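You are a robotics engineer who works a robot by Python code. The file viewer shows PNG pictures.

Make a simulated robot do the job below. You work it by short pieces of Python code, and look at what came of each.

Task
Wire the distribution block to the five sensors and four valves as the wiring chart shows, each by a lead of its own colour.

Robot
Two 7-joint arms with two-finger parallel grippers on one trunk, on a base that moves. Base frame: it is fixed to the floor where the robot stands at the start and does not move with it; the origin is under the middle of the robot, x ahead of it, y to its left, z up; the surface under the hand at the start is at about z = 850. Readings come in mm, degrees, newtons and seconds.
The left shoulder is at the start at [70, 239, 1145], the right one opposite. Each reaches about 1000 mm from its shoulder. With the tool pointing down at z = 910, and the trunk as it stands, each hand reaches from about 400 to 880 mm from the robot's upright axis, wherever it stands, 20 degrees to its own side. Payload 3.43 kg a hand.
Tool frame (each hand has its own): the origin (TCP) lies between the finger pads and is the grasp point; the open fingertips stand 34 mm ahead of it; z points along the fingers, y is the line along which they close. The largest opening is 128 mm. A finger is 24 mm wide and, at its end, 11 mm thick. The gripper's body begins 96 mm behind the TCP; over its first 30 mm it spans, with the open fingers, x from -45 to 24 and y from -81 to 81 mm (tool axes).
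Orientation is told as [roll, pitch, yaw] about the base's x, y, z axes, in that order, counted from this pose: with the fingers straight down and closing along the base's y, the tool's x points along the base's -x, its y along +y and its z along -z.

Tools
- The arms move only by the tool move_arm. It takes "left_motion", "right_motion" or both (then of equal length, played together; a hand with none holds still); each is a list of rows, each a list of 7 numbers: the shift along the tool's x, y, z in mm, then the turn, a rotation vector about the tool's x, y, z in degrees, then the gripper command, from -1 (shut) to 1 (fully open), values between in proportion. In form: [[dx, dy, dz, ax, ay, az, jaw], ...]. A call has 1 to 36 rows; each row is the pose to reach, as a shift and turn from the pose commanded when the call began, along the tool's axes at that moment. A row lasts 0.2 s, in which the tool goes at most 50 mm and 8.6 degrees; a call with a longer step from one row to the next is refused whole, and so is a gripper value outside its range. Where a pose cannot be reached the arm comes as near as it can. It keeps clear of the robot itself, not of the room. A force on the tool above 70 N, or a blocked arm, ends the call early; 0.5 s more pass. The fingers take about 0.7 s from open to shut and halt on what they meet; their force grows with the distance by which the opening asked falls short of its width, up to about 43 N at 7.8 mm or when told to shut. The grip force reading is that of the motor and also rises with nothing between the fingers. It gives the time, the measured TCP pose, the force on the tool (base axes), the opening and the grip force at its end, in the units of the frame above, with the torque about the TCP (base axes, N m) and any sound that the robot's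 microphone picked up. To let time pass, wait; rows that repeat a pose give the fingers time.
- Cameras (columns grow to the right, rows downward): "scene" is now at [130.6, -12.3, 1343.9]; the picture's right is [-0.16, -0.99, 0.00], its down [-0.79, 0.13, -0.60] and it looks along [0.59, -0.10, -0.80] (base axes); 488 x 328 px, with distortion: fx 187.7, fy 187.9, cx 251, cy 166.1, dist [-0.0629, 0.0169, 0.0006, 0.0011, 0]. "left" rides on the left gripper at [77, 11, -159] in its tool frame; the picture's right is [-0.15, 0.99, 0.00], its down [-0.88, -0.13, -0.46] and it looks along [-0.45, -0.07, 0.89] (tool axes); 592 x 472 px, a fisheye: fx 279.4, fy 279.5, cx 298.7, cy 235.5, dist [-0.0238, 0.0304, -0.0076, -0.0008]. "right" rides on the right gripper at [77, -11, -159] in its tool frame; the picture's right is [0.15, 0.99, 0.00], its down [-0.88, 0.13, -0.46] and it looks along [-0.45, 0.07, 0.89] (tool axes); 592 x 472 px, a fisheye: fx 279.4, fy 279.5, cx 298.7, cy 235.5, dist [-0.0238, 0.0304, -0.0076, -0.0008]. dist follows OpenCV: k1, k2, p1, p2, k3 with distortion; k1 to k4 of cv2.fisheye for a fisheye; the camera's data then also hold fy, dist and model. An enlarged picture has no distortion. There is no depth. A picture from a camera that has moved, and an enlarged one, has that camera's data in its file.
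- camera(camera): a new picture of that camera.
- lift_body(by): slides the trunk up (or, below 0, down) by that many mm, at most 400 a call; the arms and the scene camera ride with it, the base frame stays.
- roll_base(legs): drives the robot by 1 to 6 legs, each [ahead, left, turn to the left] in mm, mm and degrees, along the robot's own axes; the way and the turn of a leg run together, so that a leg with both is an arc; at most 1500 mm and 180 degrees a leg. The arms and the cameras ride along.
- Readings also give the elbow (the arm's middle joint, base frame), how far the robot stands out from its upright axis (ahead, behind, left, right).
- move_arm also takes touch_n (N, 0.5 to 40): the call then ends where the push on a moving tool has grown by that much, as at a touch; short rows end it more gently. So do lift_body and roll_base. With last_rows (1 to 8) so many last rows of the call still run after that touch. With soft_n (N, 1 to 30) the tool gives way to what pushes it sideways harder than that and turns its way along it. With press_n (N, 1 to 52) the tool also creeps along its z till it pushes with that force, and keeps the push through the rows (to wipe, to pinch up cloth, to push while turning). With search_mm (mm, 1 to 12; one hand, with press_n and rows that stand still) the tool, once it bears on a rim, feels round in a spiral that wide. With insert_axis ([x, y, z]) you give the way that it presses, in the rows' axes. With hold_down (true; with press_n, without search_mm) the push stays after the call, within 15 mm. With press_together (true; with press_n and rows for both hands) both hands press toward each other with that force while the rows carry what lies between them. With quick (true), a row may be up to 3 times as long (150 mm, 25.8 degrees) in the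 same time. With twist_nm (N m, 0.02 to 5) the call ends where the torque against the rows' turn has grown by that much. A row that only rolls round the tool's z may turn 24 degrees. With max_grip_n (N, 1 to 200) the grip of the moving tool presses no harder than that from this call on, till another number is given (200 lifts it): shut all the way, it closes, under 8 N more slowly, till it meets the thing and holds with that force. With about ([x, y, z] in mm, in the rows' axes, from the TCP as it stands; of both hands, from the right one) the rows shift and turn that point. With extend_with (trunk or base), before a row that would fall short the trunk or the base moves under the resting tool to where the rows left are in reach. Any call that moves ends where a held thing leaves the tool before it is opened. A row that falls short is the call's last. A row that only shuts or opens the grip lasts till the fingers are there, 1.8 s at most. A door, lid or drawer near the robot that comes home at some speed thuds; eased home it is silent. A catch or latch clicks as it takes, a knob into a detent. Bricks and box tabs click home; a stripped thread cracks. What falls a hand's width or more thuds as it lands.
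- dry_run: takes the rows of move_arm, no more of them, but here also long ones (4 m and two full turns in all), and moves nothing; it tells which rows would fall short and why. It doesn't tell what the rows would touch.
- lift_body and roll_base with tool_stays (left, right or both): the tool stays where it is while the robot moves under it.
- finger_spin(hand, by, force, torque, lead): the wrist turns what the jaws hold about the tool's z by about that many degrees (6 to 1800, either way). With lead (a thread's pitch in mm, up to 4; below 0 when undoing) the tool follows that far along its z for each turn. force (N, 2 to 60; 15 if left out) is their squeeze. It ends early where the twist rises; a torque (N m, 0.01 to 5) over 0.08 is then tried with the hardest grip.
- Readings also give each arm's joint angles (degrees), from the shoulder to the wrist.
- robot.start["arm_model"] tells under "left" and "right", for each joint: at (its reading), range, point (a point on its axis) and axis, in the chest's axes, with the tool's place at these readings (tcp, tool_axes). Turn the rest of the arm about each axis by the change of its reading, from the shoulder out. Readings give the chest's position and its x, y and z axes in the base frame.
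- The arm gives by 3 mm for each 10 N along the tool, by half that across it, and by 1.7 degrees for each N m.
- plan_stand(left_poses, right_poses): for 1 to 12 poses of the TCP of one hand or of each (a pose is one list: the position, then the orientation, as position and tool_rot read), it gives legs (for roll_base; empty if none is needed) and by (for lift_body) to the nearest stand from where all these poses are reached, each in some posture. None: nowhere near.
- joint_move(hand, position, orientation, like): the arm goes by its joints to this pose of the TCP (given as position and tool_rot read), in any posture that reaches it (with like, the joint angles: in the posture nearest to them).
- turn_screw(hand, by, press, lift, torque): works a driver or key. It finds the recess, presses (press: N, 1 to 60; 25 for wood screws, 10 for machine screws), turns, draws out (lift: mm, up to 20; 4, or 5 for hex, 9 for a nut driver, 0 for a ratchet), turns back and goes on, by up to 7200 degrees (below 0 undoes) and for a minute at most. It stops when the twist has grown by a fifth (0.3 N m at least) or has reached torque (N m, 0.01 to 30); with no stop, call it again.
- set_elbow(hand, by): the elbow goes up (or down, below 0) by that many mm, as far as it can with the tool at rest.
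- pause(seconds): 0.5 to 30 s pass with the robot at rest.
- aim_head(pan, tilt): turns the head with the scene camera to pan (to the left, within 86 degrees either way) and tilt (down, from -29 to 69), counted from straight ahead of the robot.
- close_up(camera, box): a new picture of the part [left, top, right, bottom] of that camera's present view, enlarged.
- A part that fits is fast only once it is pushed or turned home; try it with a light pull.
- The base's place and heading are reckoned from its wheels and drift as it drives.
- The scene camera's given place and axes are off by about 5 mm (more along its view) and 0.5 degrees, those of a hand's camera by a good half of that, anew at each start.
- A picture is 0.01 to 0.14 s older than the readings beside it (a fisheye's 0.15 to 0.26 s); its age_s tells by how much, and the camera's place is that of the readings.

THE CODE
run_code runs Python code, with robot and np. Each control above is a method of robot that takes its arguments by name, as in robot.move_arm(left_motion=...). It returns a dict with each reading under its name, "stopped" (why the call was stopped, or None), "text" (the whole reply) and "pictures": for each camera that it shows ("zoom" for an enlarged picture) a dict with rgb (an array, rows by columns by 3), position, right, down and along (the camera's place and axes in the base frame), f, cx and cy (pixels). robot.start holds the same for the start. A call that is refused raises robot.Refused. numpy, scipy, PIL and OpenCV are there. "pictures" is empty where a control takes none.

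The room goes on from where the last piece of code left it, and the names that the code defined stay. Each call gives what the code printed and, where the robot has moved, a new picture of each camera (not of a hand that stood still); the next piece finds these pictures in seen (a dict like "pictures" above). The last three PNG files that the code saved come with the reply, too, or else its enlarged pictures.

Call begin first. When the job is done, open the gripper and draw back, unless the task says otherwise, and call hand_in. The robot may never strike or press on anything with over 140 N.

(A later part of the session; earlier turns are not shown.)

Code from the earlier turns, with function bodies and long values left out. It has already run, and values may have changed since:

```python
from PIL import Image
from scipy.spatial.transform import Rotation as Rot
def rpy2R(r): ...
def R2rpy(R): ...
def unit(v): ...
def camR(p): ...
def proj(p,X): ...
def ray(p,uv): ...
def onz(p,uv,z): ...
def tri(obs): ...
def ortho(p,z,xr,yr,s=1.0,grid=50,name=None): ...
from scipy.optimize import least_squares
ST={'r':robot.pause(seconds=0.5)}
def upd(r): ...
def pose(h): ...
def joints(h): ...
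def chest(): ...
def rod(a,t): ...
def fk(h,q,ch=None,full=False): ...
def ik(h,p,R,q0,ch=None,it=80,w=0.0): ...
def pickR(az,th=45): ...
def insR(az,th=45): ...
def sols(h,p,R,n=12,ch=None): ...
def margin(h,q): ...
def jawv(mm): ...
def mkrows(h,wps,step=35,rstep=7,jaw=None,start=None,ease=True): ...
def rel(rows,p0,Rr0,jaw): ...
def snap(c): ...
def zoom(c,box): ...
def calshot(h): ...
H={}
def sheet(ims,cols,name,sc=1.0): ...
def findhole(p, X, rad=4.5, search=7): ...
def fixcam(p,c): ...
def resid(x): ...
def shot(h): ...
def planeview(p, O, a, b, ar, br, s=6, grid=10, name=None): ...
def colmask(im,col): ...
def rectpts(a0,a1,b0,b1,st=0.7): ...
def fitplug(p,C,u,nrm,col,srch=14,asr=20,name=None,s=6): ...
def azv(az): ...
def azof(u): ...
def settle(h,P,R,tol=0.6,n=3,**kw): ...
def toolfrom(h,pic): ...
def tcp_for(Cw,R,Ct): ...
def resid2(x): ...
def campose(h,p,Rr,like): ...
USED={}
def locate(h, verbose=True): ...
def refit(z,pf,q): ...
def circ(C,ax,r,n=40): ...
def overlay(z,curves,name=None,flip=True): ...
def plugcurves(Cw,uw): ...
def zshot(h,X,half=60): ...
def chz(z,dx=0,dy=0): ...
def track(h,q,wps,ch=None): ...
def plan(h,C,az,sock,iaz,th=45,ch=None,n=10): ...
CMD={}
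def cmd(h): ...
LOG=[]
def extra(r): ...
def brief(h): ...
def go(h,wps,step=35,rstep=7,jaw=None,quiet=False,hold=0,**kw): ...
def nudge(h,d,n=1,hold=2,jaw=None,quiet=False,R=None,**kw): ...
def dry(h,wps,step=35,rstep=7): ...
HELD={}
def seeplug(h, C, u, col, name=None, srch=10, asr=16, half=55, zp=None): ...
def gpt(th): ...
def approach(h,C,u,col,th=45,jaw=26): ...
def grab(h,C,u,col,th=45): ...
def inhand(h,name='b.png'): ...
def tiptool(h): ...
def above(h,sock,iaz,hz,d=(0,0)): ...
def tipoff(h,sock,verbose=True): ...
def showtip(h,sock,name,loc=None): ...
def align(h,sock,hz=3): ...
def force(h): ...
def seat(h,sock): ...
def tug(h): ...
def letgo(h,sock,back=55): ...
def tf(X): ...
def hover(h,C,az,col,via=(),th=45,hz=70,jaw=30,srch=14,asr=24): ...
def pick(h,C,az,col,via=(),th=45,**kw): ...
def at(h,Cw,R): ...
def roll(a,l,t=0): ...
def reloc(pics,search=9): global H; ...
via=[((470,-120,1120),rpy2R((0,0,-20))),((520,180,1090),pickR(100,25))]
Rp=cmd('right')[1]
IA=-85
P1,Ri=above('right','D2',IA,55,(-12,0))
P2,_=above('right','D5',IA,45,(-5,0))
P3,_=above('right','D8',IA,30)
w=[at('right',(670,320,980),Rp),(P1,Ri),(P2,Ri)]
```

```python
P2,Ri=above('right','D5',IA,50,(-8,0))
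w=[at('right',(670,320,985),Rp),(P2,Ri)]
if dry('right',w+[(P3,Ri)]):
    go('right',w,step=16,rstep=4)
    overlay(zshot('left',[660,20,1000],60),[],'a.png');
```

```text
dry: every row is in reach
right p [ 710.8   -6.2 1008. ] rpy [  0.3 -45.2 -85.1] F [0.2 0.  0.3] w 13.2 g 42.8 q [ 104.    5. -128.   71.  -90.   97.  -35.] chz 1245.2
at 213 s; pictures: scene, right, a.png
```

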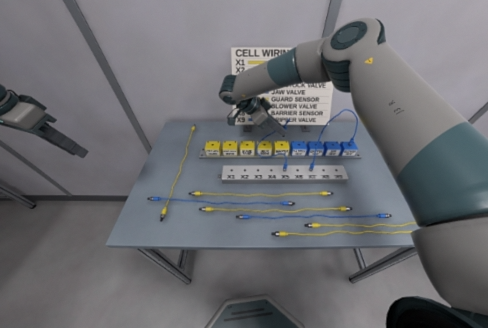

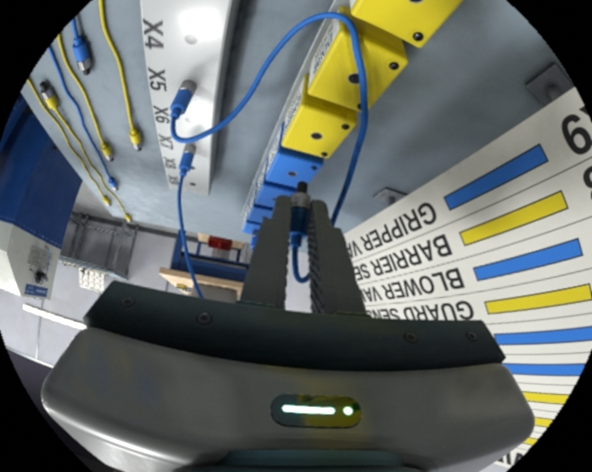

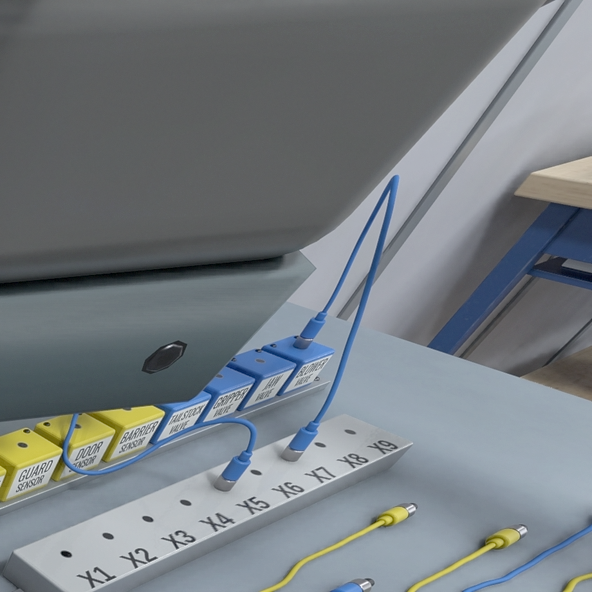

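```python
P2,Ri=above('right','D7',IA,90,(-5,0))
go('right',[(P2,Ri)],step=15,touch_n=4)
overlay(zshot('left',[660,-100,1000],45),[],'a.png');
Image.fromarray(zshot('scene',[660,-120,1000],60)['rgb']).save('b.png')
```

```text
right p [ 695.5 -151.9 1049.6] rpy [  0.3 -45.1 -85.1] F [ 0.8 -0.3  0.7] w 13.2 g 43.3 q [ 110.   22. -130.   85.  -97.   96.  -39.] chz 1246.1
at 220 s; pictures: scene, right, a.png, b.png
```

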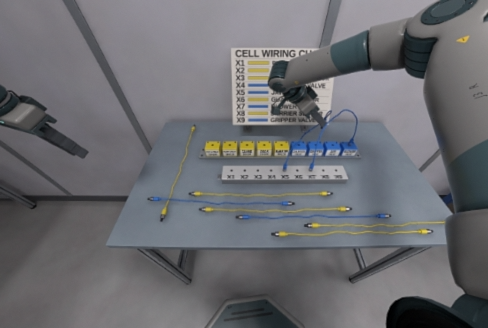

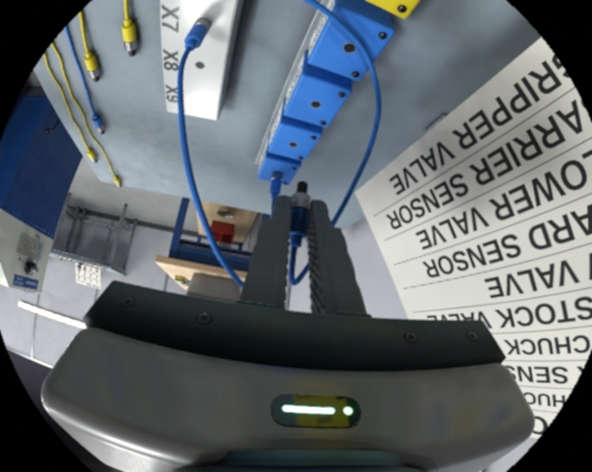

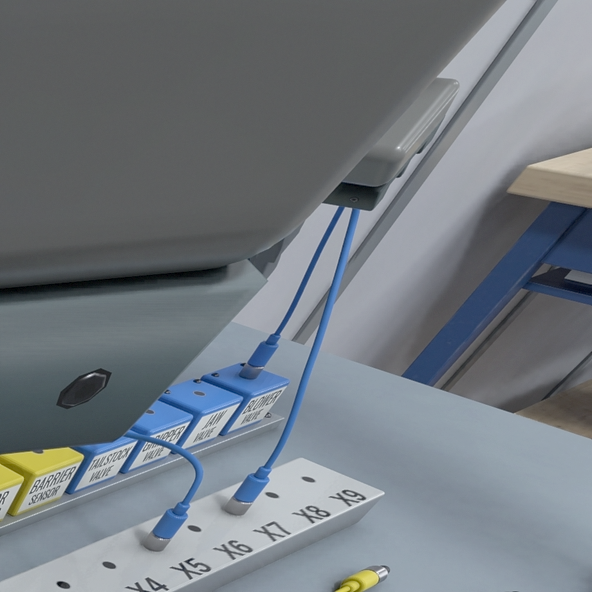

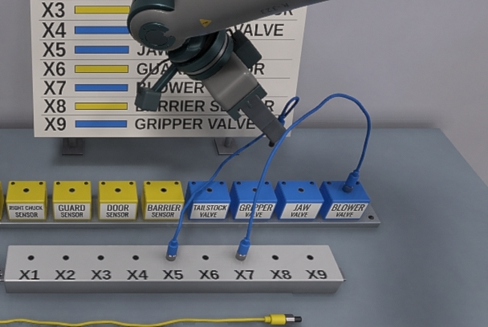

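```python
P3,Ri=above('right','D8',IA,28)
r=go('right',[(P3+[5,10,25],Ri),(P3,Ri)],step=12,touch_n=4)
if not r['stopped']:
    align('right','D8')
Image.fromarray(zshot('scene',[660,-160,980],60)['rgb']).save('b.png')
```

```text
right p [ 691.2 -227.9  988. ] rpy [  0.2 -45.1 -85.1] F [-0.2  0.4 -0.7] w 13.2 g 42.6 q [ 103.   30. -129.   85. -106.   93.  -40.] chz 1249.1 
  holes ['D7', 'D8', 'X8', 'X9'] shift [-1.    2.74  1.02] rot [-0.01  0.01  0.15] res 0.4126702180313373
  off [-0.08  1.44 30.43]
  holes ['D7', 'X8', 'X9'] shift [0.13 1.67 1.42] rot [ 0.08 -0.01  0.15] res 0.28605354224926316
  off [0.35 0.01 2.8 ]
at 226 s; pictures: scene, right, a.png, b.png
```

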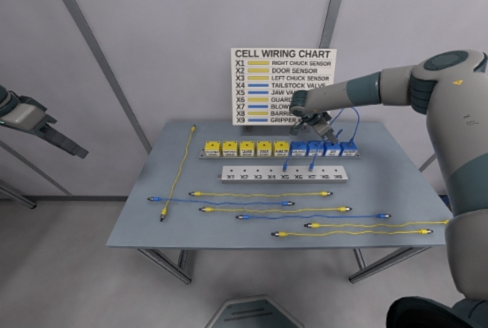

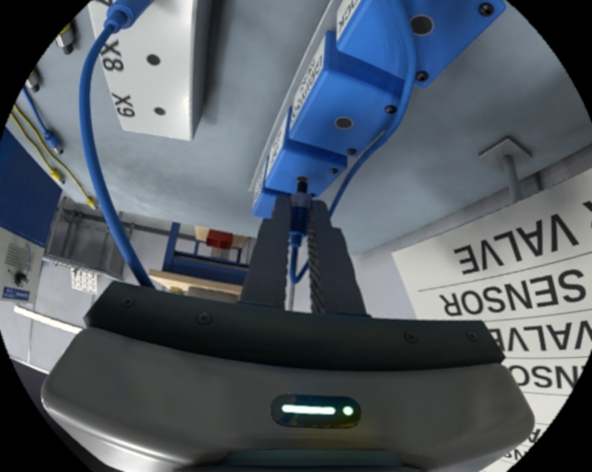

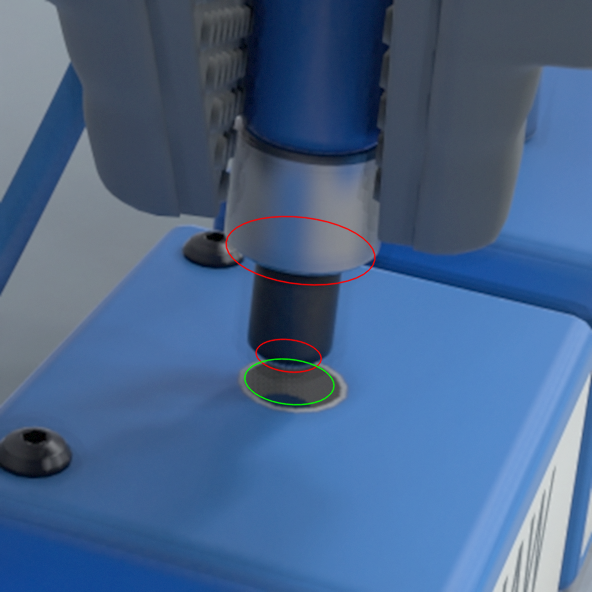

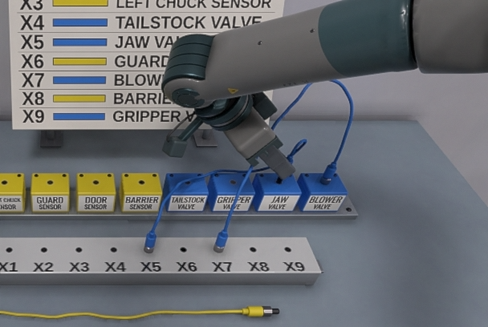

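```python
if seat('right','D8') and tug('right'):
    if letgo('right','D8',back=45):
        z=zshot('right',H['D8']+[0,0,20],35); overlay(z,[],'a.png')
        r=nudge('right',[0,110,40],n=12,hold=0,touch_n=3.5)
Image.fromarray(zshot('scene',[660,-160,980],60)['rgb']).save('b.png')
```

```text
>> stopped in row 8 (right hand): the force on the tool changed by as much as was asked; the commanded pose now lies on the row's line, as far along as the tool got
    0 953.0 [-0.5  0.3  3.6] 
    1 951.3 [-0.3  1.7  5.4] 
    2 950.2 [0.2 1.9 6.9] 
    depth [-0.41 -0.01 -7.  ]
    3 950.2 [-0.5  2.8 10.5] 
    4 948.0 [-0.8  1.9 12.1] 
  >> heard: snap
    5 945.6 [-1.1  1.5  9.5] snap
    6 944.0 [-0.8 -0.3  9.4] snap
    7 943.8 [-1.9 -0.2 15.3] snap
  tip [ -0.32   0.07 -12.63] snapped True
  pull [ 0.8  3.  -4.6] rise 1.6
right p [ 688.2 -197.8  975.6] rpy [  0.2 -45.1 -85.2] F [-0.1 -0.9  0.1] w 24.6 g 0.0 q [ 100.   29. -125.   86. -108.   96.  -38.] chz 1247.5 
right p [ 688.6  -87.  1016. ] rpy [  0.3 -45.1 -85.3] F [-0.1  0.7 -0.1] w 24.6 g 0.0 q [ 101.   19. -120.   83. -101.  103.  -34.] chz 1248.0
at 248 s; pictures: scene, right, a.png, b.png
```

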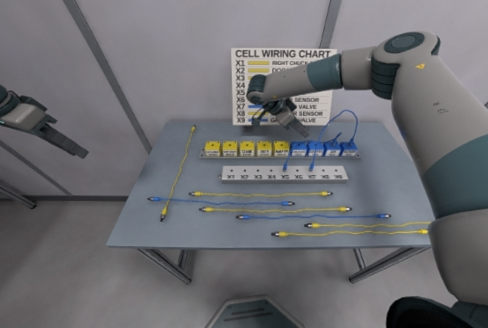

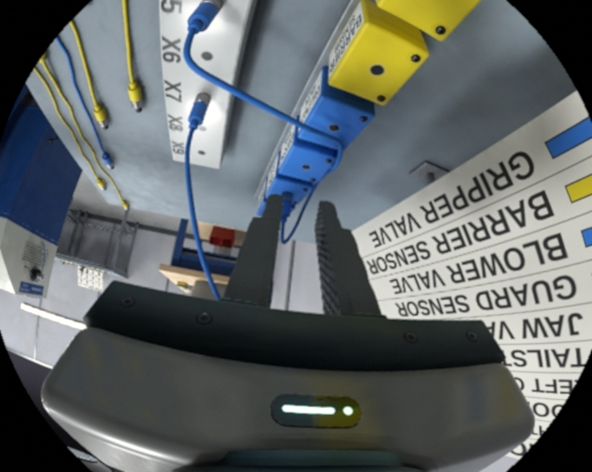

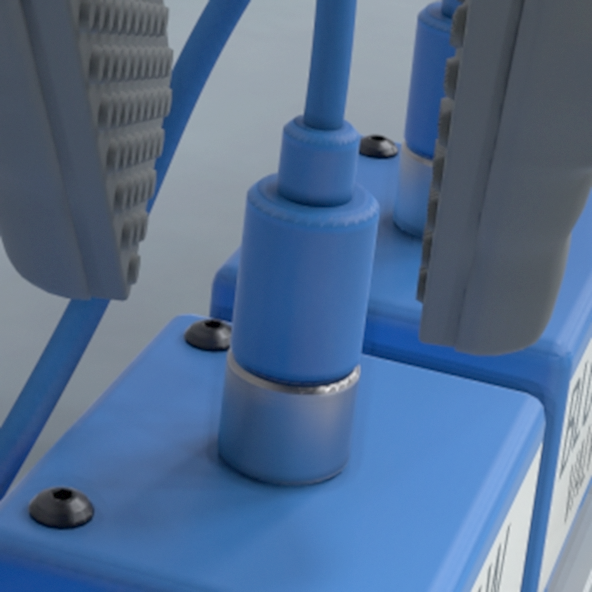

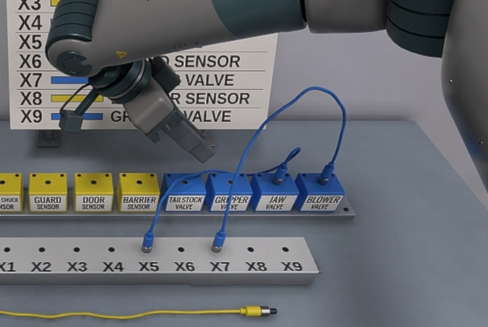

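```python
w=[((680,-30,1080),insR(-75,75))]
if dry('right',w): go('right',w,step=20)
z=zshot('right',[690,-150,910],75); overlay(z,[],'a.png')
ortho(z,910,(560,800),(-330,20),3,name='b.png');
print({n:H[n].round(1).tolist() for n in ('D6','D7','X9','X4')})
```

```text
dry: every row is in reach
right p [ 680.5  -30.8 1080.8] rpy [  0. -15. -75.] F [-0.1  0.5  0.3] w 24.6 g 0.0 q [ 106.   28. -106.   88.  -87.   93.  -48.] chz 1248.1 
{'D6': [712.2, -106.0, 907.0], 'D7': [703.0, -179.2, 907.0], 'X9': [573.2, -223.2, 881.0], 'X4': [607.1, 35.2, 881.0]}
at 249 s; pictures: scene, right, a.png, b.png
```

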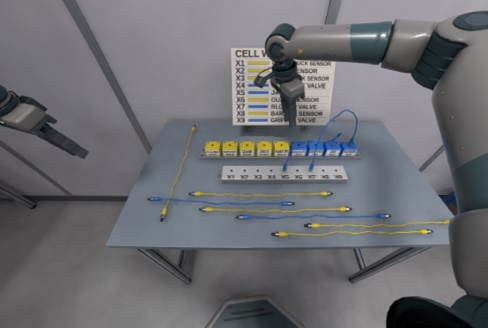

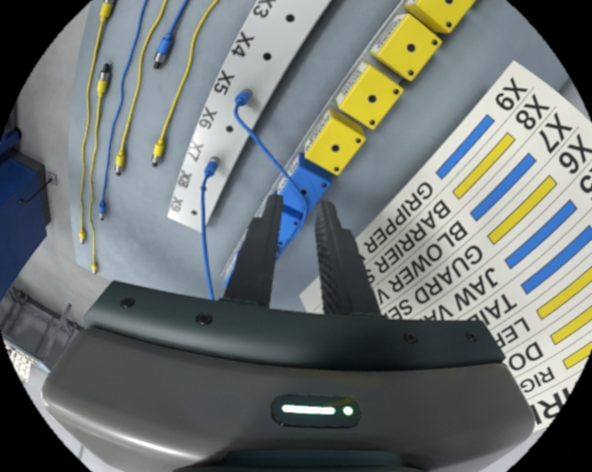

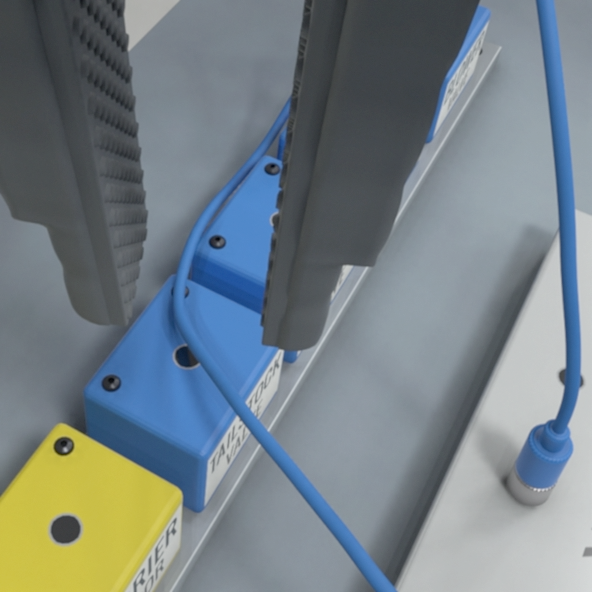

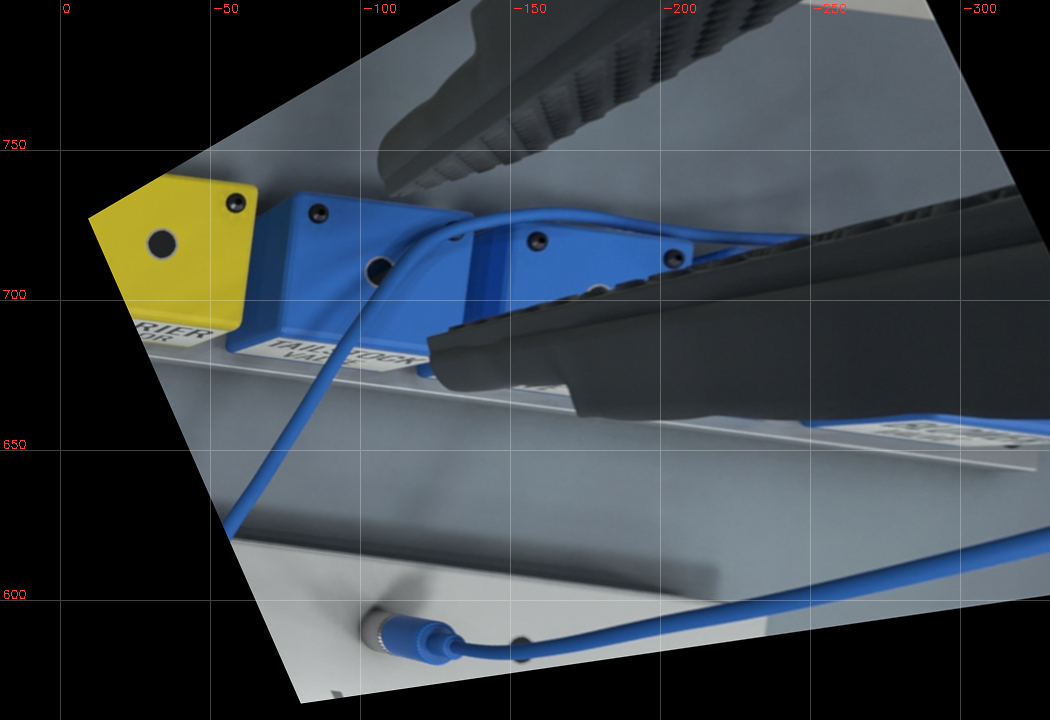

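```python
def basexy(): return np.array([*ST['r']['robot x, y, heading'][:2],0.])
def parkpose(h): return (np.array([480,-480,1130.])+basexy(),insR(10,70)) if h=='right' else (np.array([500,450,1130.])+basexy(),insR(-20,70))
w=[((540,0,1120),insR(-45,80)),((450,-150,1130),insR(-10,80)),parkpose('right')]
if dry('right',w):
    go('right',w)
    roll(0,-230)
    reloc([shot('left'),shot('right')])
    ortho(snap('scene'),860,(250,800),(-620,560),1.0,name='b.png')
    plan('left',(377,-315,860),-97,'X9',-25)
```

```text
dry: every row is in reach
right p [ 478.8 -300.2 1127.9] rpy [  0.1 -20.4  10.1] F [ 0.  -0.9 -0.8] w 24.6 g 0.1 q [ 111.   88.  -94.  123.  -88.   86. -154.] chz 1247.5 
base [-0.6, -49.8, -0.3] None
reloc 15 [ 1.25 -7.75 -0.1 ] res 0.16
left pick q [  56.    7.  -86.  110. -124.   56.    3.] m 30.0 elbow [ 428.  200. 1009.] -> (array([  86.,   -0., -112.,  110., -149.,   75.,  -77.]), 15)
at 255 s; pictures: scene, right, left, b.png
```

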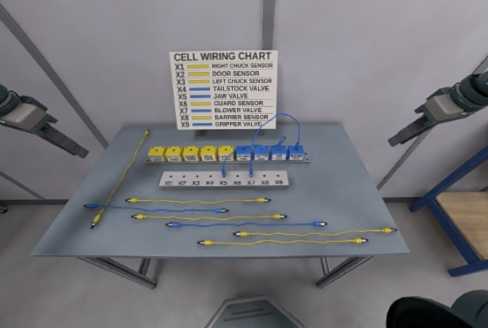

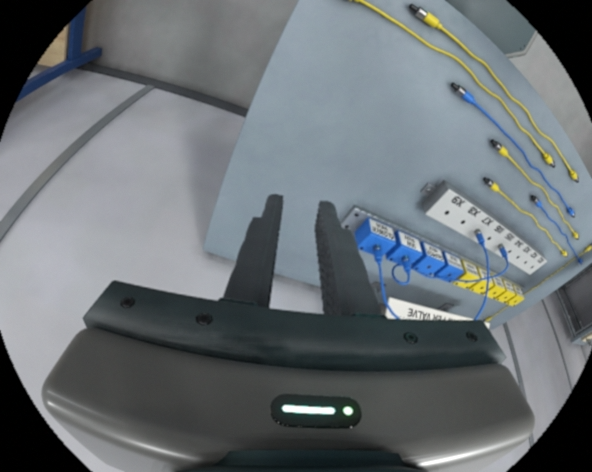

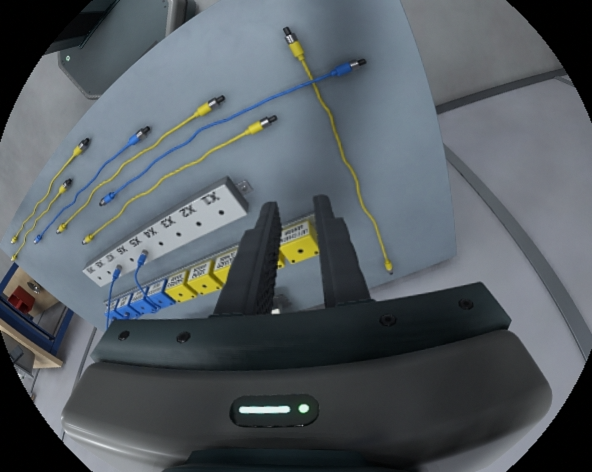

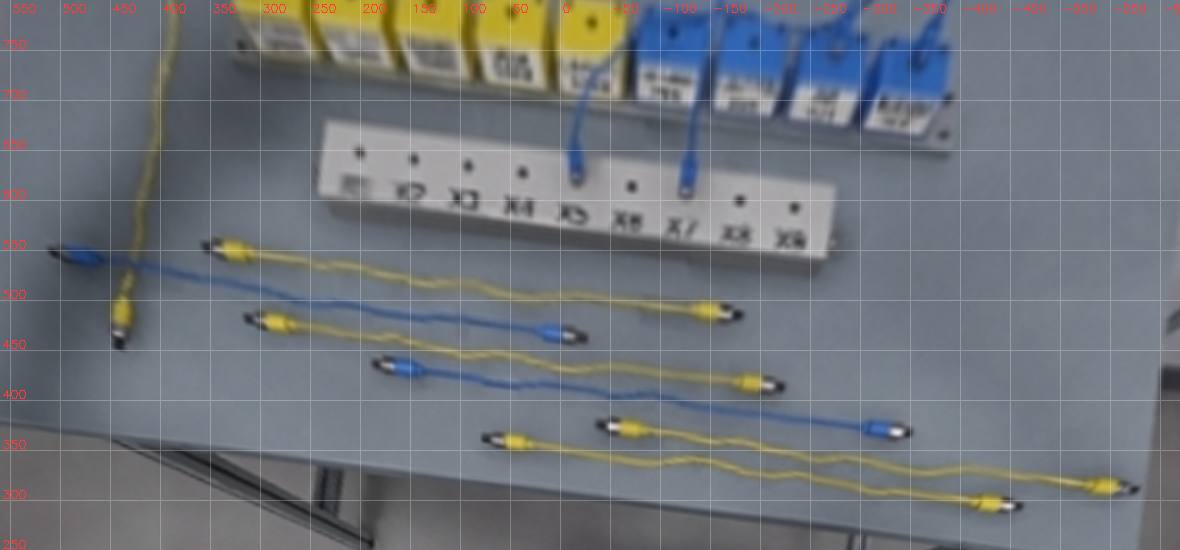

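```python
via=[((450,100,1100),rpy2R((0,0,10))),((410,-150,1040),pickR(-115,25))]
pick('left',(373,-320),-97,'b',via); print(ST['r']['left_elbow'])
```

```text
dry: every row is in reach
left p [ 376.1 -302.1  954.8] rpy [ 0.3 45.1 83.4] F [ 0.4 -0.3  0.4] w 30.3 g 0.1 q [  92.    1. -113.  115. -128.   28.   40.] chz 1248.9 
  plug [ 371.93 -315.63  859.99] -98.0 1.02
  plug [ 371.52 -316.07  860.02] -98.2 1.0
  plug [ 371.56 -315.42  860.02] -98.0 0.99
  >> stopped in row 10 (left hand): the force on the tool changed by as much as was asked; the commanded pose now lies on the row's line, as far along as the tool got
  touch z 883.4 expected 885.0 F [0.5, -0.3, 1.0]
left p [ 375.5 -298.2  882.2] rpy [ 0.1 44.7 82.2] F [0.4 0.7 0.1] w 13.3 g 42.8 q [  85.    1. -117.  111. -133.   26.   38.] chz 1242.5 
left p [ 375.9 -299.   907.7] rpy [ 0.1 44.7 82.2] F [ 0.5 -0.2 -0.1] w 13.3 g 42.7 q [  87.    1. -115.  112. -131.   27.   38.] chz 1242.5 
  in hand [-3.43  0.43 31.96] [ 0.71 -0.    0.71] 0.94
[495.8, 162.2, 1211.5]
at 270 s; pictures: scene, left, a.png, b.png
```

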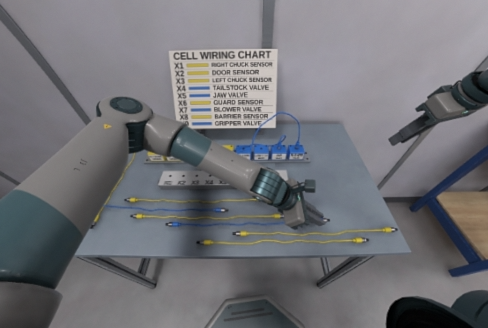

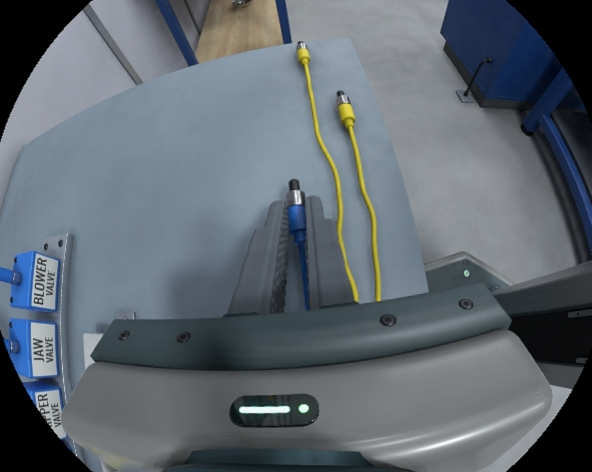

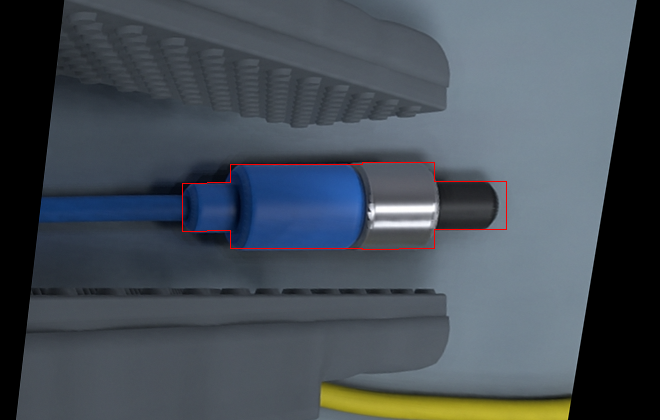

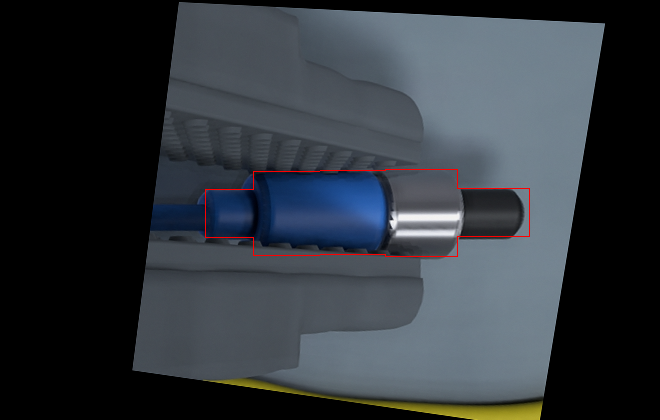

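```python
BIAS={'left':0.7,'right':-0.3}
_inhand=inhand
def inhand(h,name='b.png'):
    q=_inhand(h,name); HELD[h]['C'][1]+=BIAS[h]; return q
HELD['left']['C'][1]+=0.7
Rp=cmd('left')[1]
Pi,Ri=above('left','X9',-12,30)
w=[at('left',(385,-300,950),Rp),(Pi+[-55,-25,50],Ri),(Pi,Ri)]
if dry('left',w):
    go('left',w,step=16,rstep=5)
    align('left','X9')
    overlay(zshot('right',[520,-60,920],80),[],'b.png');
```

```text
dry: every row is in reach
left p [ 549.1 -228.2  963.9] rpy [  0.  -45.  -12.1] F [-0.3 -0.7  0.7] w 13.3 g 43.0 q [ 104.  -11. -120.  109. -132.   75.  -55.] chz 1241.7 
  holes ['D6', 'D7', 'X3', 'X4', 'X6', 'X8', 'X9'] shift [ 0.67 -3.39 -1.72] rot [-0.31 -0.14  0.04] res 0.2417257144294922
  off [ 0.78 -7.27 28.12]
  holes ['X4', 'X6', 'X8'] shift [ 2.33 -4.22 -1.9 ] rot [ 0.   -0.11  0.03] res 0.10773240147659635
  off [2.03 1.89 1.88]
  holes ['X4', 'X6', 'X8'] shift [ 3.25 -3.66 -0.76] rot [-0.03 -0.09  0.09] res 0.13199068082099075
  off [1.28 0.95 2.53]
at 281 s; pictures: scene, left, a.png, b.png
```

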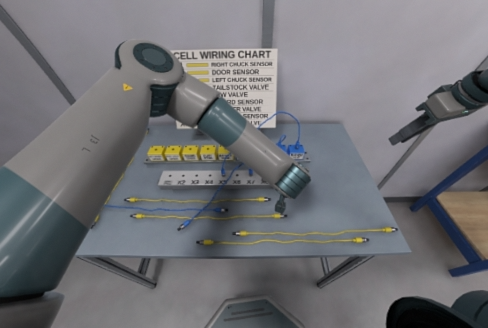

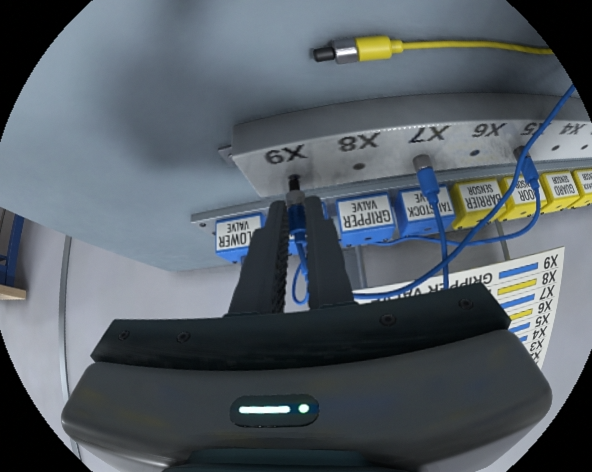

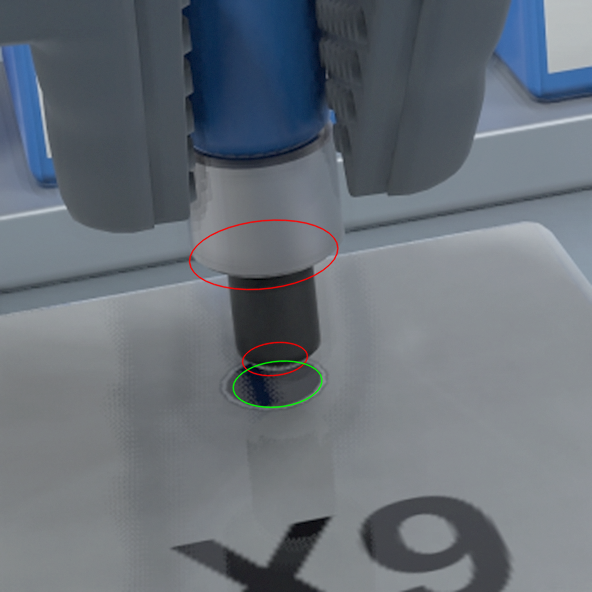

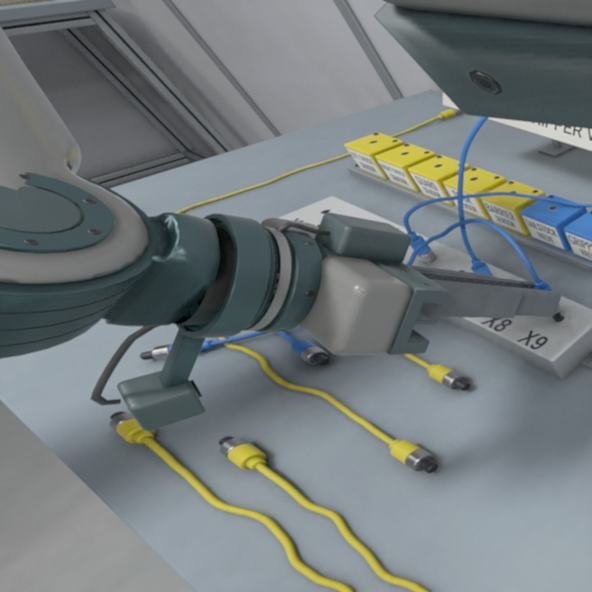

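```python
def park(h,via=()):
    w=list(via)+[parkpose(h)]
    if dry(h,w): return go(h,w)
if seat('left','X9') and tug('left'):
    if letgo('left','X9'):
        z=zshot('left',H['X9']+[0,0,20],35); overlay(z,[],'a.png')
        p,Rr=cmd('left')
        nudge('left',[-15,-10,90],n=9,hold=0,touch_n=3.5)
        park('left',[((450,-50,1110),insR(-15,70))])
        ortho(snap('scene'),860,(250,800),(-620,560),1.0,name='b.png')
```

```text
>> stopped in row 8 (left hand): the force on the tool changed by as much as was asked; the commanded pose now lies on the row's line, as far along as the tool got
    0 934.7 [0.1 1.6 6.1] 
    1 934.5 [0.1 0.6 9.4] 
    2 934.3 [-0.9  1.5 14.9] 
    depth [-1.3  -1.08 -1.32]
    3 934.3 [-1.3  1.1 17. ] 
    4 934.1 [-2.5  1.4 23.9] 
  tip [-0.64 -1.28 -1.62] snapped False
at 287 s; pictures: scene, left, a.png
```

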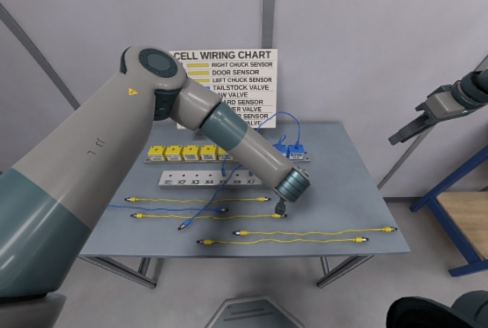

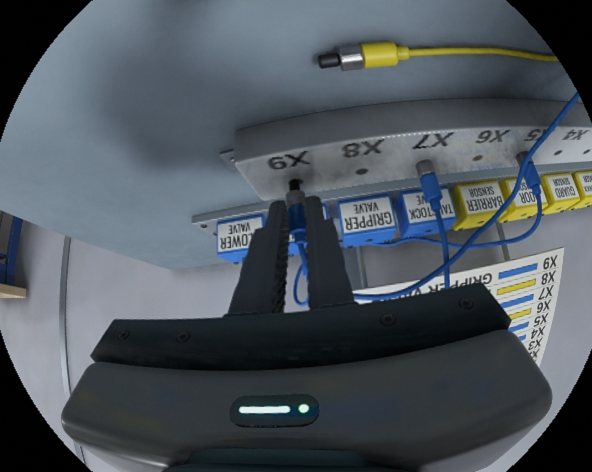

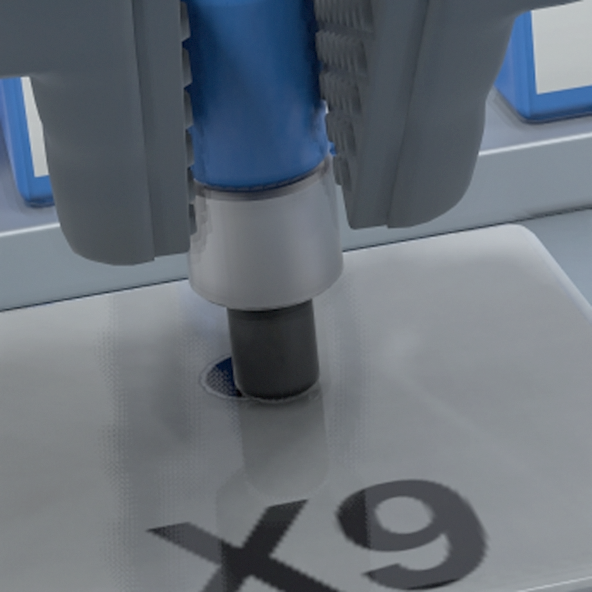

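```python
nudge('left',[0,0,9],n=2,hold=2)
Rr=cmd('left')[1]
nudge('left',2.0*Rr[:,1]+[0.5,0,0],hold=2)
showtip('left','X9','b.png')
def search(h,press=14,mm=4):
    Rr=cmd(h)[1]; ax=[float(v) for v in Rr.T@np.array([0,0,-1.])]
    r=upd(robot.move_arm(**{h+'_motion':[[0,0,0,0,0,0,-1]]*3},press_n=press,search_mm=mm,insert_axis=ax)); extra(r); CMD.pop(h,None); brief(h); return r
r=search('left'); print(r['text'])
print(tipoff('left','X9')[0]); overlay(zshot('left',H['X9']+[0,0,10],35),[],'a.png');
```

```text
left p [ 546.3 -224.2  934.8] rpy [  0.  -45.3 -12.1] F [ 1.1 -0.8  3. ] w 13.3 g 43.3 q [ 101.  -12. -123.  109. -136.   75.  -53.] chz 1240.3 
left p [ 546.3 -223.7  934.7] rpy [ -0.3 -45.4 -12. ] F [ 0.3 -1.4  4.5] w 13.3 g 42.8 q [ 100.  -12. -123.  109. -136.   75.  -53.] chz 1240.6 
  >> the left tool went since the first touch: [1.5, -0.2, -12.0] | heard: snap | stopped in row 3 (left hand): it sank and bears again, or is held from two sides; the commanded pose is now the measured one
left p [ 547.3 -223.3  923. ] rpy [  2.2 -45.8 -13.3] F [-2.5  1.1  0.7] w 13.3 g 42.7 q [ 100.  -13. -124.  107. -136.   76.  -53.] chz 1240.4 STOP
time: 294.9
left_position: [547.3, -223.3, 923.0]
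left_tool_rot: [2.2, -45.8, -13.3]
left_force: [-2.5, 1.1, 0.7]
left_mean force: [-0.45, -1.46, 7.4]
left_wrist_torque: [0.01, 0.04, -0.02]
left_width: 13.3
left_gripper_force: 42.7
left_joint angles: [99.5, -13.1, -123.9, 107.3, -136.0, 76.5, -53.1]
left_elbow: [476.3, 58.4, 1290.4]
right_position: [473.1, -538.3, 1127.7]
right_tool_rot: [0.2, -20.3, 9.5]
right_force: [-0.4, 0.1, -1.0]
right_mean force: [0.03, -0.1, 0.0]
right_wrist_torque: [0.0, 0.0, 0.02]
right_width: 24.6
right_gripper_force: 0.0
right_joint angles: [110.0, 87.2, -91.5, 123.2, -88.0, 86.6, -153.8]
right_elbow: [110.3, -716.7, 1258.2]
left joints allow a turn about the tool's z of: [130.0, -260.0]
the left tool went since the first touch: [1.5, -0.2, -12.0]
trunk travel left (down, up): [-722.0, 218.0]
robot x, y, heading: [-0.6, -49.6, -0.3]
stands out: [587.0, 299.0, 308.0, 742.0]
chest position: [0.0, -52.9, 1240.4]
chest axes: [[0.9999, -0.012, -0.003], [0.012, 0.9999, 0.0026], [0.003, -0.0027, 1.0]]
head pan, tilt: [-7.0, 48.1]
heard: snap
stopped in row 3 (left hand): it sank and bears again, or is held from two sides; the commanded pose is now the measured one
  holes ['X6', 'X8'] shift [ 2.13 -4.8  -1.62] rot [-0.01 -0.13  0.07] res 0.12190073582254968
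[  1.37   0.37 -12.83]
at 295 s; pictures: scene, left, b.png, a.png
```

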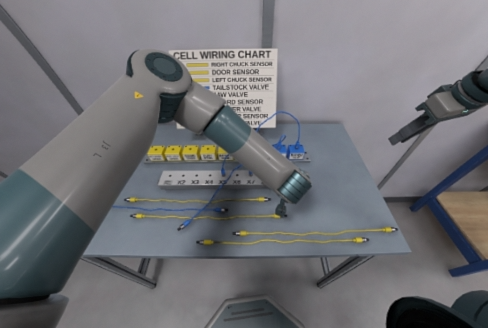

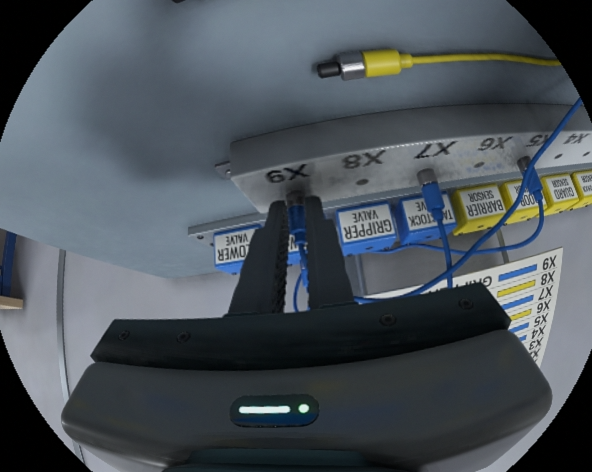

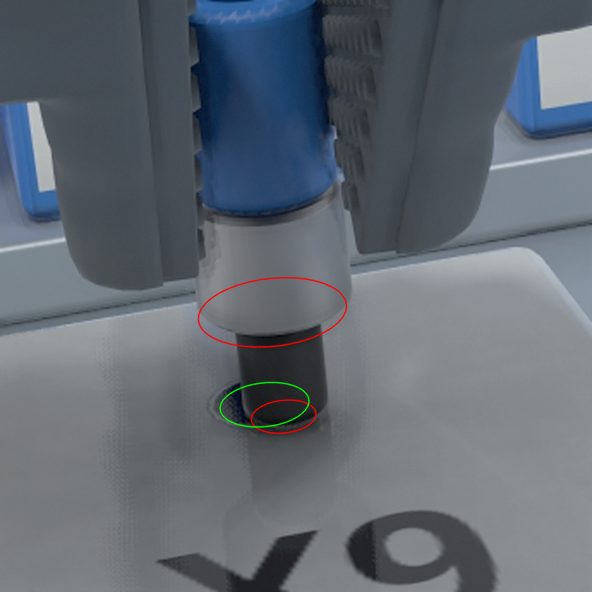

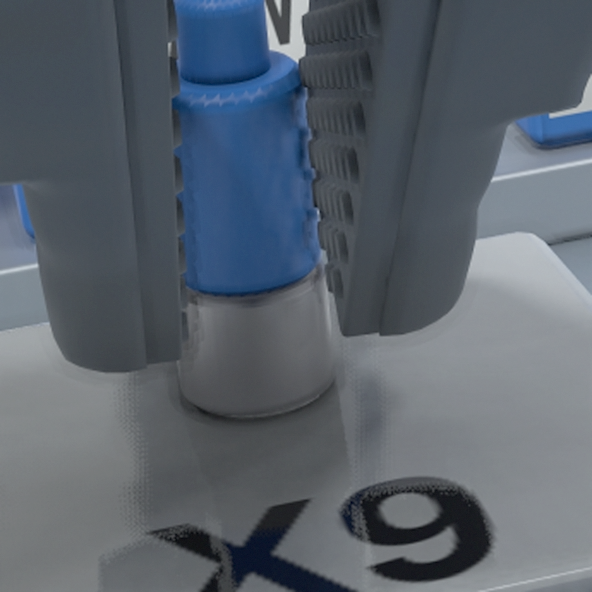

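```python
def seat(h,sock):
    n0=len(LOG)
    r=nudge(h,[0,0,-8],n=8,hold=0,quiet=True,touch_n=4)
    snapped=False
    for i in range(12):
        r=nudge(h,[0,0,-2],hold=2,quiet=True); F=force(h)
        snapped=any('snap' in l for l in LOG[n0:])
        print('   ',i,r[h+'_position'][2],F,'snap' if snapped else '')
        if np.hypot(*F[:2])>4:
            nudge(h,np.r_[np.clip(F[:2]*0.12,-1,1),0],hold=1,quiet=True)
        if (snapped and F[2]>12) or F[2]>21: break
        if i<=2 and F[2]>8:
            off=tipoff(h,sock,False)[0]; print('    depth',off)
            if off[2]>-2.6:
                print('    on the rim'); search(h); snapped=any('snap' in l for l in LOG[n0:]); break
    off=tipoff(h,sock,False)[0]; print('  tip',off,'snapped',snapped)
    z=zshot(h,H[sock]+[0,0,10],35); overlay(z,[],'a.png')
    return snapped and off[2]<-9.5
if tug('left'):
    if letgo('left','X9'):
        z=zshot('left',H['X9']+[0,0,20],35); overlay(z,[],'a.png')
        p,Rr=cmd('left')
        nudge('left',[-15,-10,90],n=9,hold=0,touch_n=3.5)
        park('left',[((450,-50,1110),insR(-15,70))])
        ortho(snap('scene'),860,(250,800),(-620,560),1.0,name='b.png')
```

```text
pull [-2.5  1.8 -3.6] rise 0.2
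left p [ 508.8 -215.6  959.5] rpy [  2.2 -46.1 -13.2] F [-0.4 -0.4  0.5] w 25.1 g 0.1 q [ 101.  -12. -119.  115. -134.   83.  -52.] chz 1246.4 
left p [ 492.  -226.5 1049. ] rpy [  2.3 -46.  -13.2] F [-0.3  0.1 -1. ] w 25.1 g 0.1 q [ 110.  -11. -109.  117. -124.   86.  -55.] chz 1246.4 
dry: every row is in reach
left p [ 495.9  403.7 1128.1] rpy [  0.1 -20.1 -19.8] F [ 0.3 -0.5 -1.2] w 25.1 g 0.0 q [ 118.   84. -101.  122.  -85.   84. -161.] chz 1240.0
at 310 s; pictures: scene, left, a.png, b.png
```

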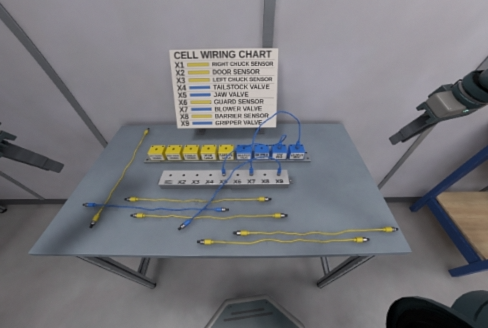

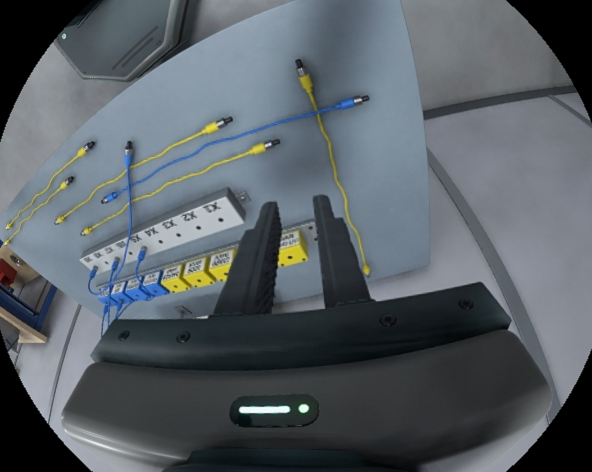

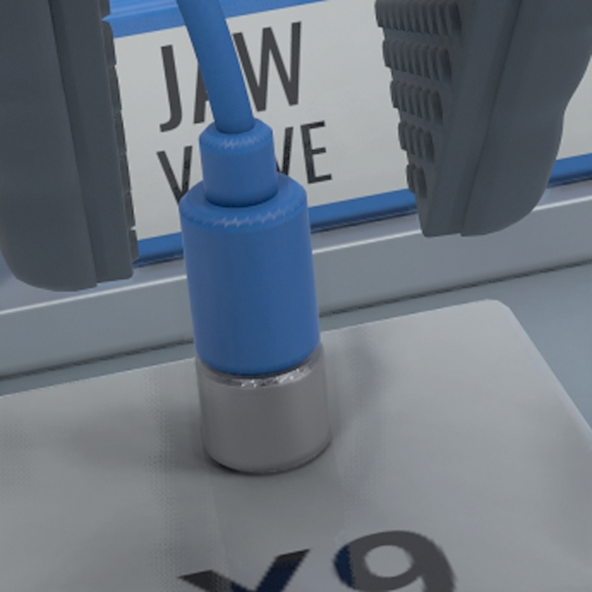

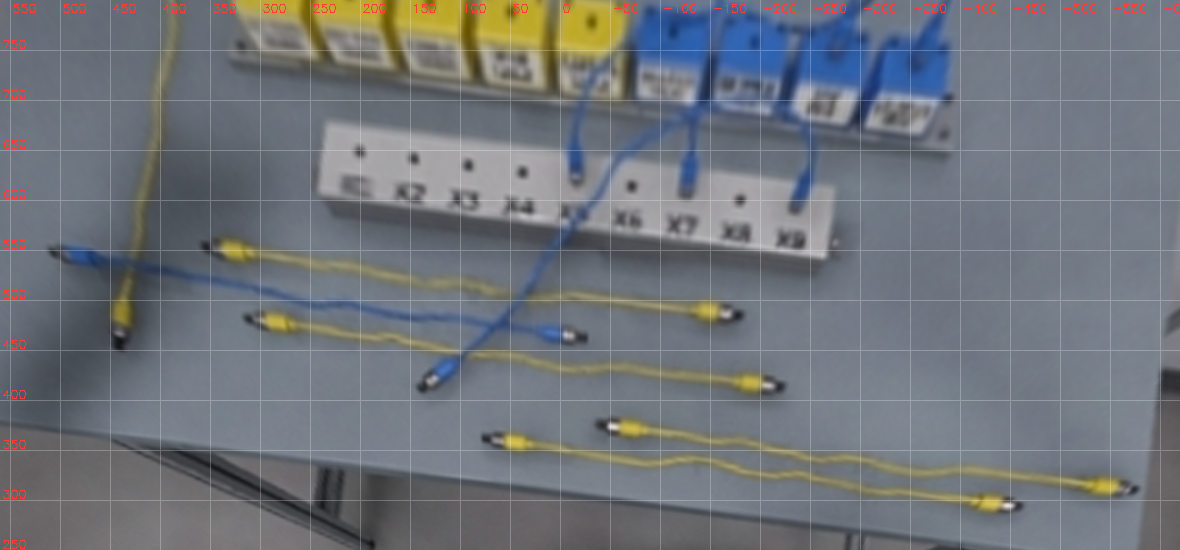

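```python
via=[((430,-200,1120),rpy2R((0,0,-15))),((430,30,1060),pickR(135,30))]
pick('right',(428,117),128,'b',via); print(ST['r']['right_elbow'])
```

```text
dry: every row is in reach
right p [436.8 106.2 953.2] rpy [ -0.3  45.2 -52. ] F [-0.2 -0.4  0.3] w 30.4 g 0.1 q [ 78.  13. -94.  98. -66.  55. -56.] chz 1245.6 
  plug [433.   112.76 859.99] 127.6 1.02
  plug [432.8  113.11 859.96] 127.8 0.98
  plug [433.05 113.07 860.  ] 127.8 0.97
  >> stopped in row 10 (right hand): the force on the tool changed by as much as was asked; the commanded pose now lies on the row's line, as far along as the tool got
  touch z 881.9 expected 885.0 F [0.0, 0.4, 1.6]
right p [442.   99.7 881.9] rpy [ -0.7  44.9 -52.7] F [ 0.1  0.4 -0.3] w 13.2 g 42.5 q [ 73.  13. -97.  94. -68.  53. -61.] chz 1240.6 
right p [442.6  99.9 907.6] rpy [ -0.7  44.9 -52.7] F [ 0.3  0.1 -0.3] w 13.2 g 43.3 q [ 75.  13. -96.  96. -68.  53. -59.] chz 1240.6 
  in hand [-3.92 -0.37 31.47] [ 0.71 -0.01  0.71] 0.89
[474.5, -360.4, 1128.4]
at 323 s; pictures: scene, right, a.png, b.png
```

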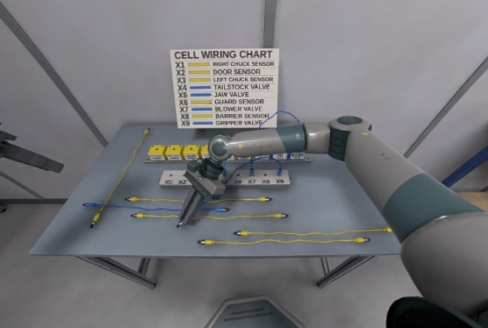

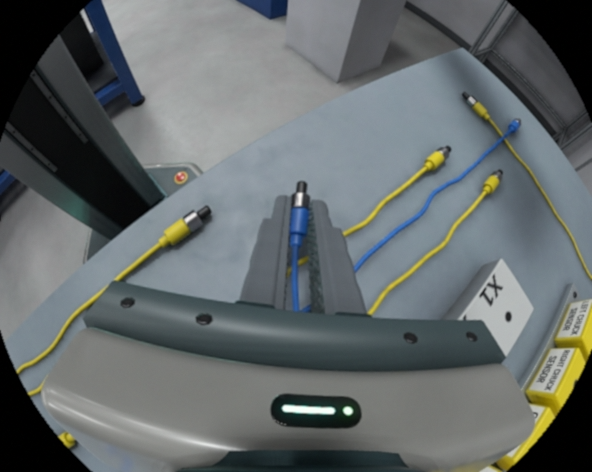

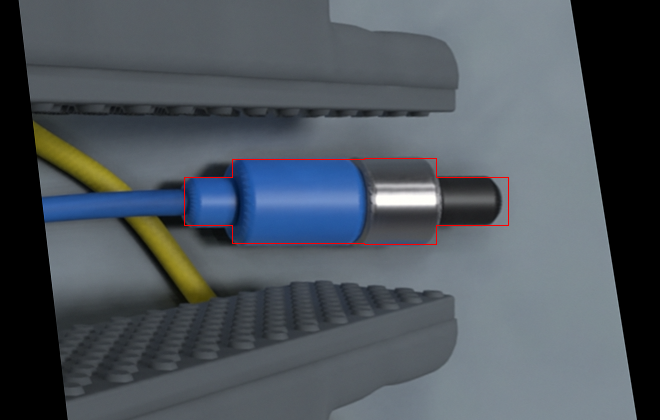

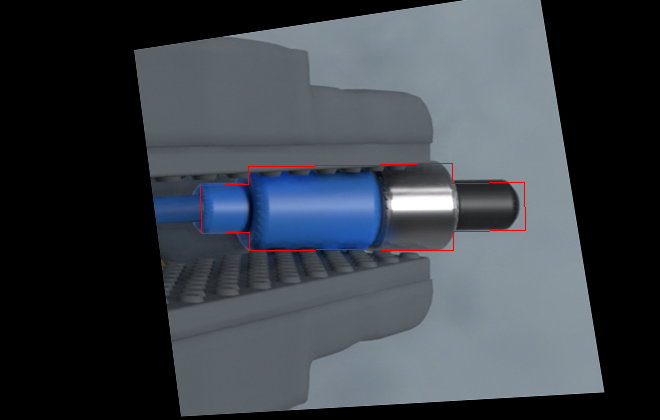

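```python
Rp=cmd('right')[1]
go('right',[at('right',(450,90,990),Rp)],step=16)
r=upd(robot.roll_base(legs=[[0,170,0]],tool_stays='right')); extra(r); CMD.clear(); print(r['robot x, y, heading'],r['stopped']); brief('right')
reloc([shot('left'),shot('right')])
P1,Ri=above('right','X6',-70,135,(-25,10))
w=[(P1,Ri)]
P3,Ri3=above('right','D7',-88,30)
if dry('right',w+[(P3+[0,20,70],Ri3),(P3,Ri3)]):
    go('right',w,step=14,rstep=4)
Image.fromarray(zshot('scene',[620,-160,1000],70)['rgb']).save('b.png')
```

```text
right p [ 462.    75.9 1015.3] rpy [ -0.7  44.9 -52.7] F [-0.4  0.2 -0.4] w 13.1 g 43.1 q [ 84.  17. -90.  99. -60.  60. -56.] chz 1239.8 
[0.1, 120.6, -0.6] None
right p [ 462.1   77.5 1017.1] rpy [ -0.5  45.1 -52.1] F [ 0.1 -0.7 -0.4] w 13.1 g 43.3 q [ 81.  38. -87. 109. -57.  68. -66.] chz 1244.6 
reloc 10 [-2.18  3.01  0.25] res 0.18
dry: every row is in reach
right p [ 561.7  -38.9 1068.5] rpy [ -0.1 -45.1 -70. ] F [ 0.  -1.6 -0.3] w 13.1 g 43.5 q [ 114.   11. -120.  111.  -90.  102.  -18.] chz 1241.8
at 335 s; pictures: scene, right, left, b.png
```

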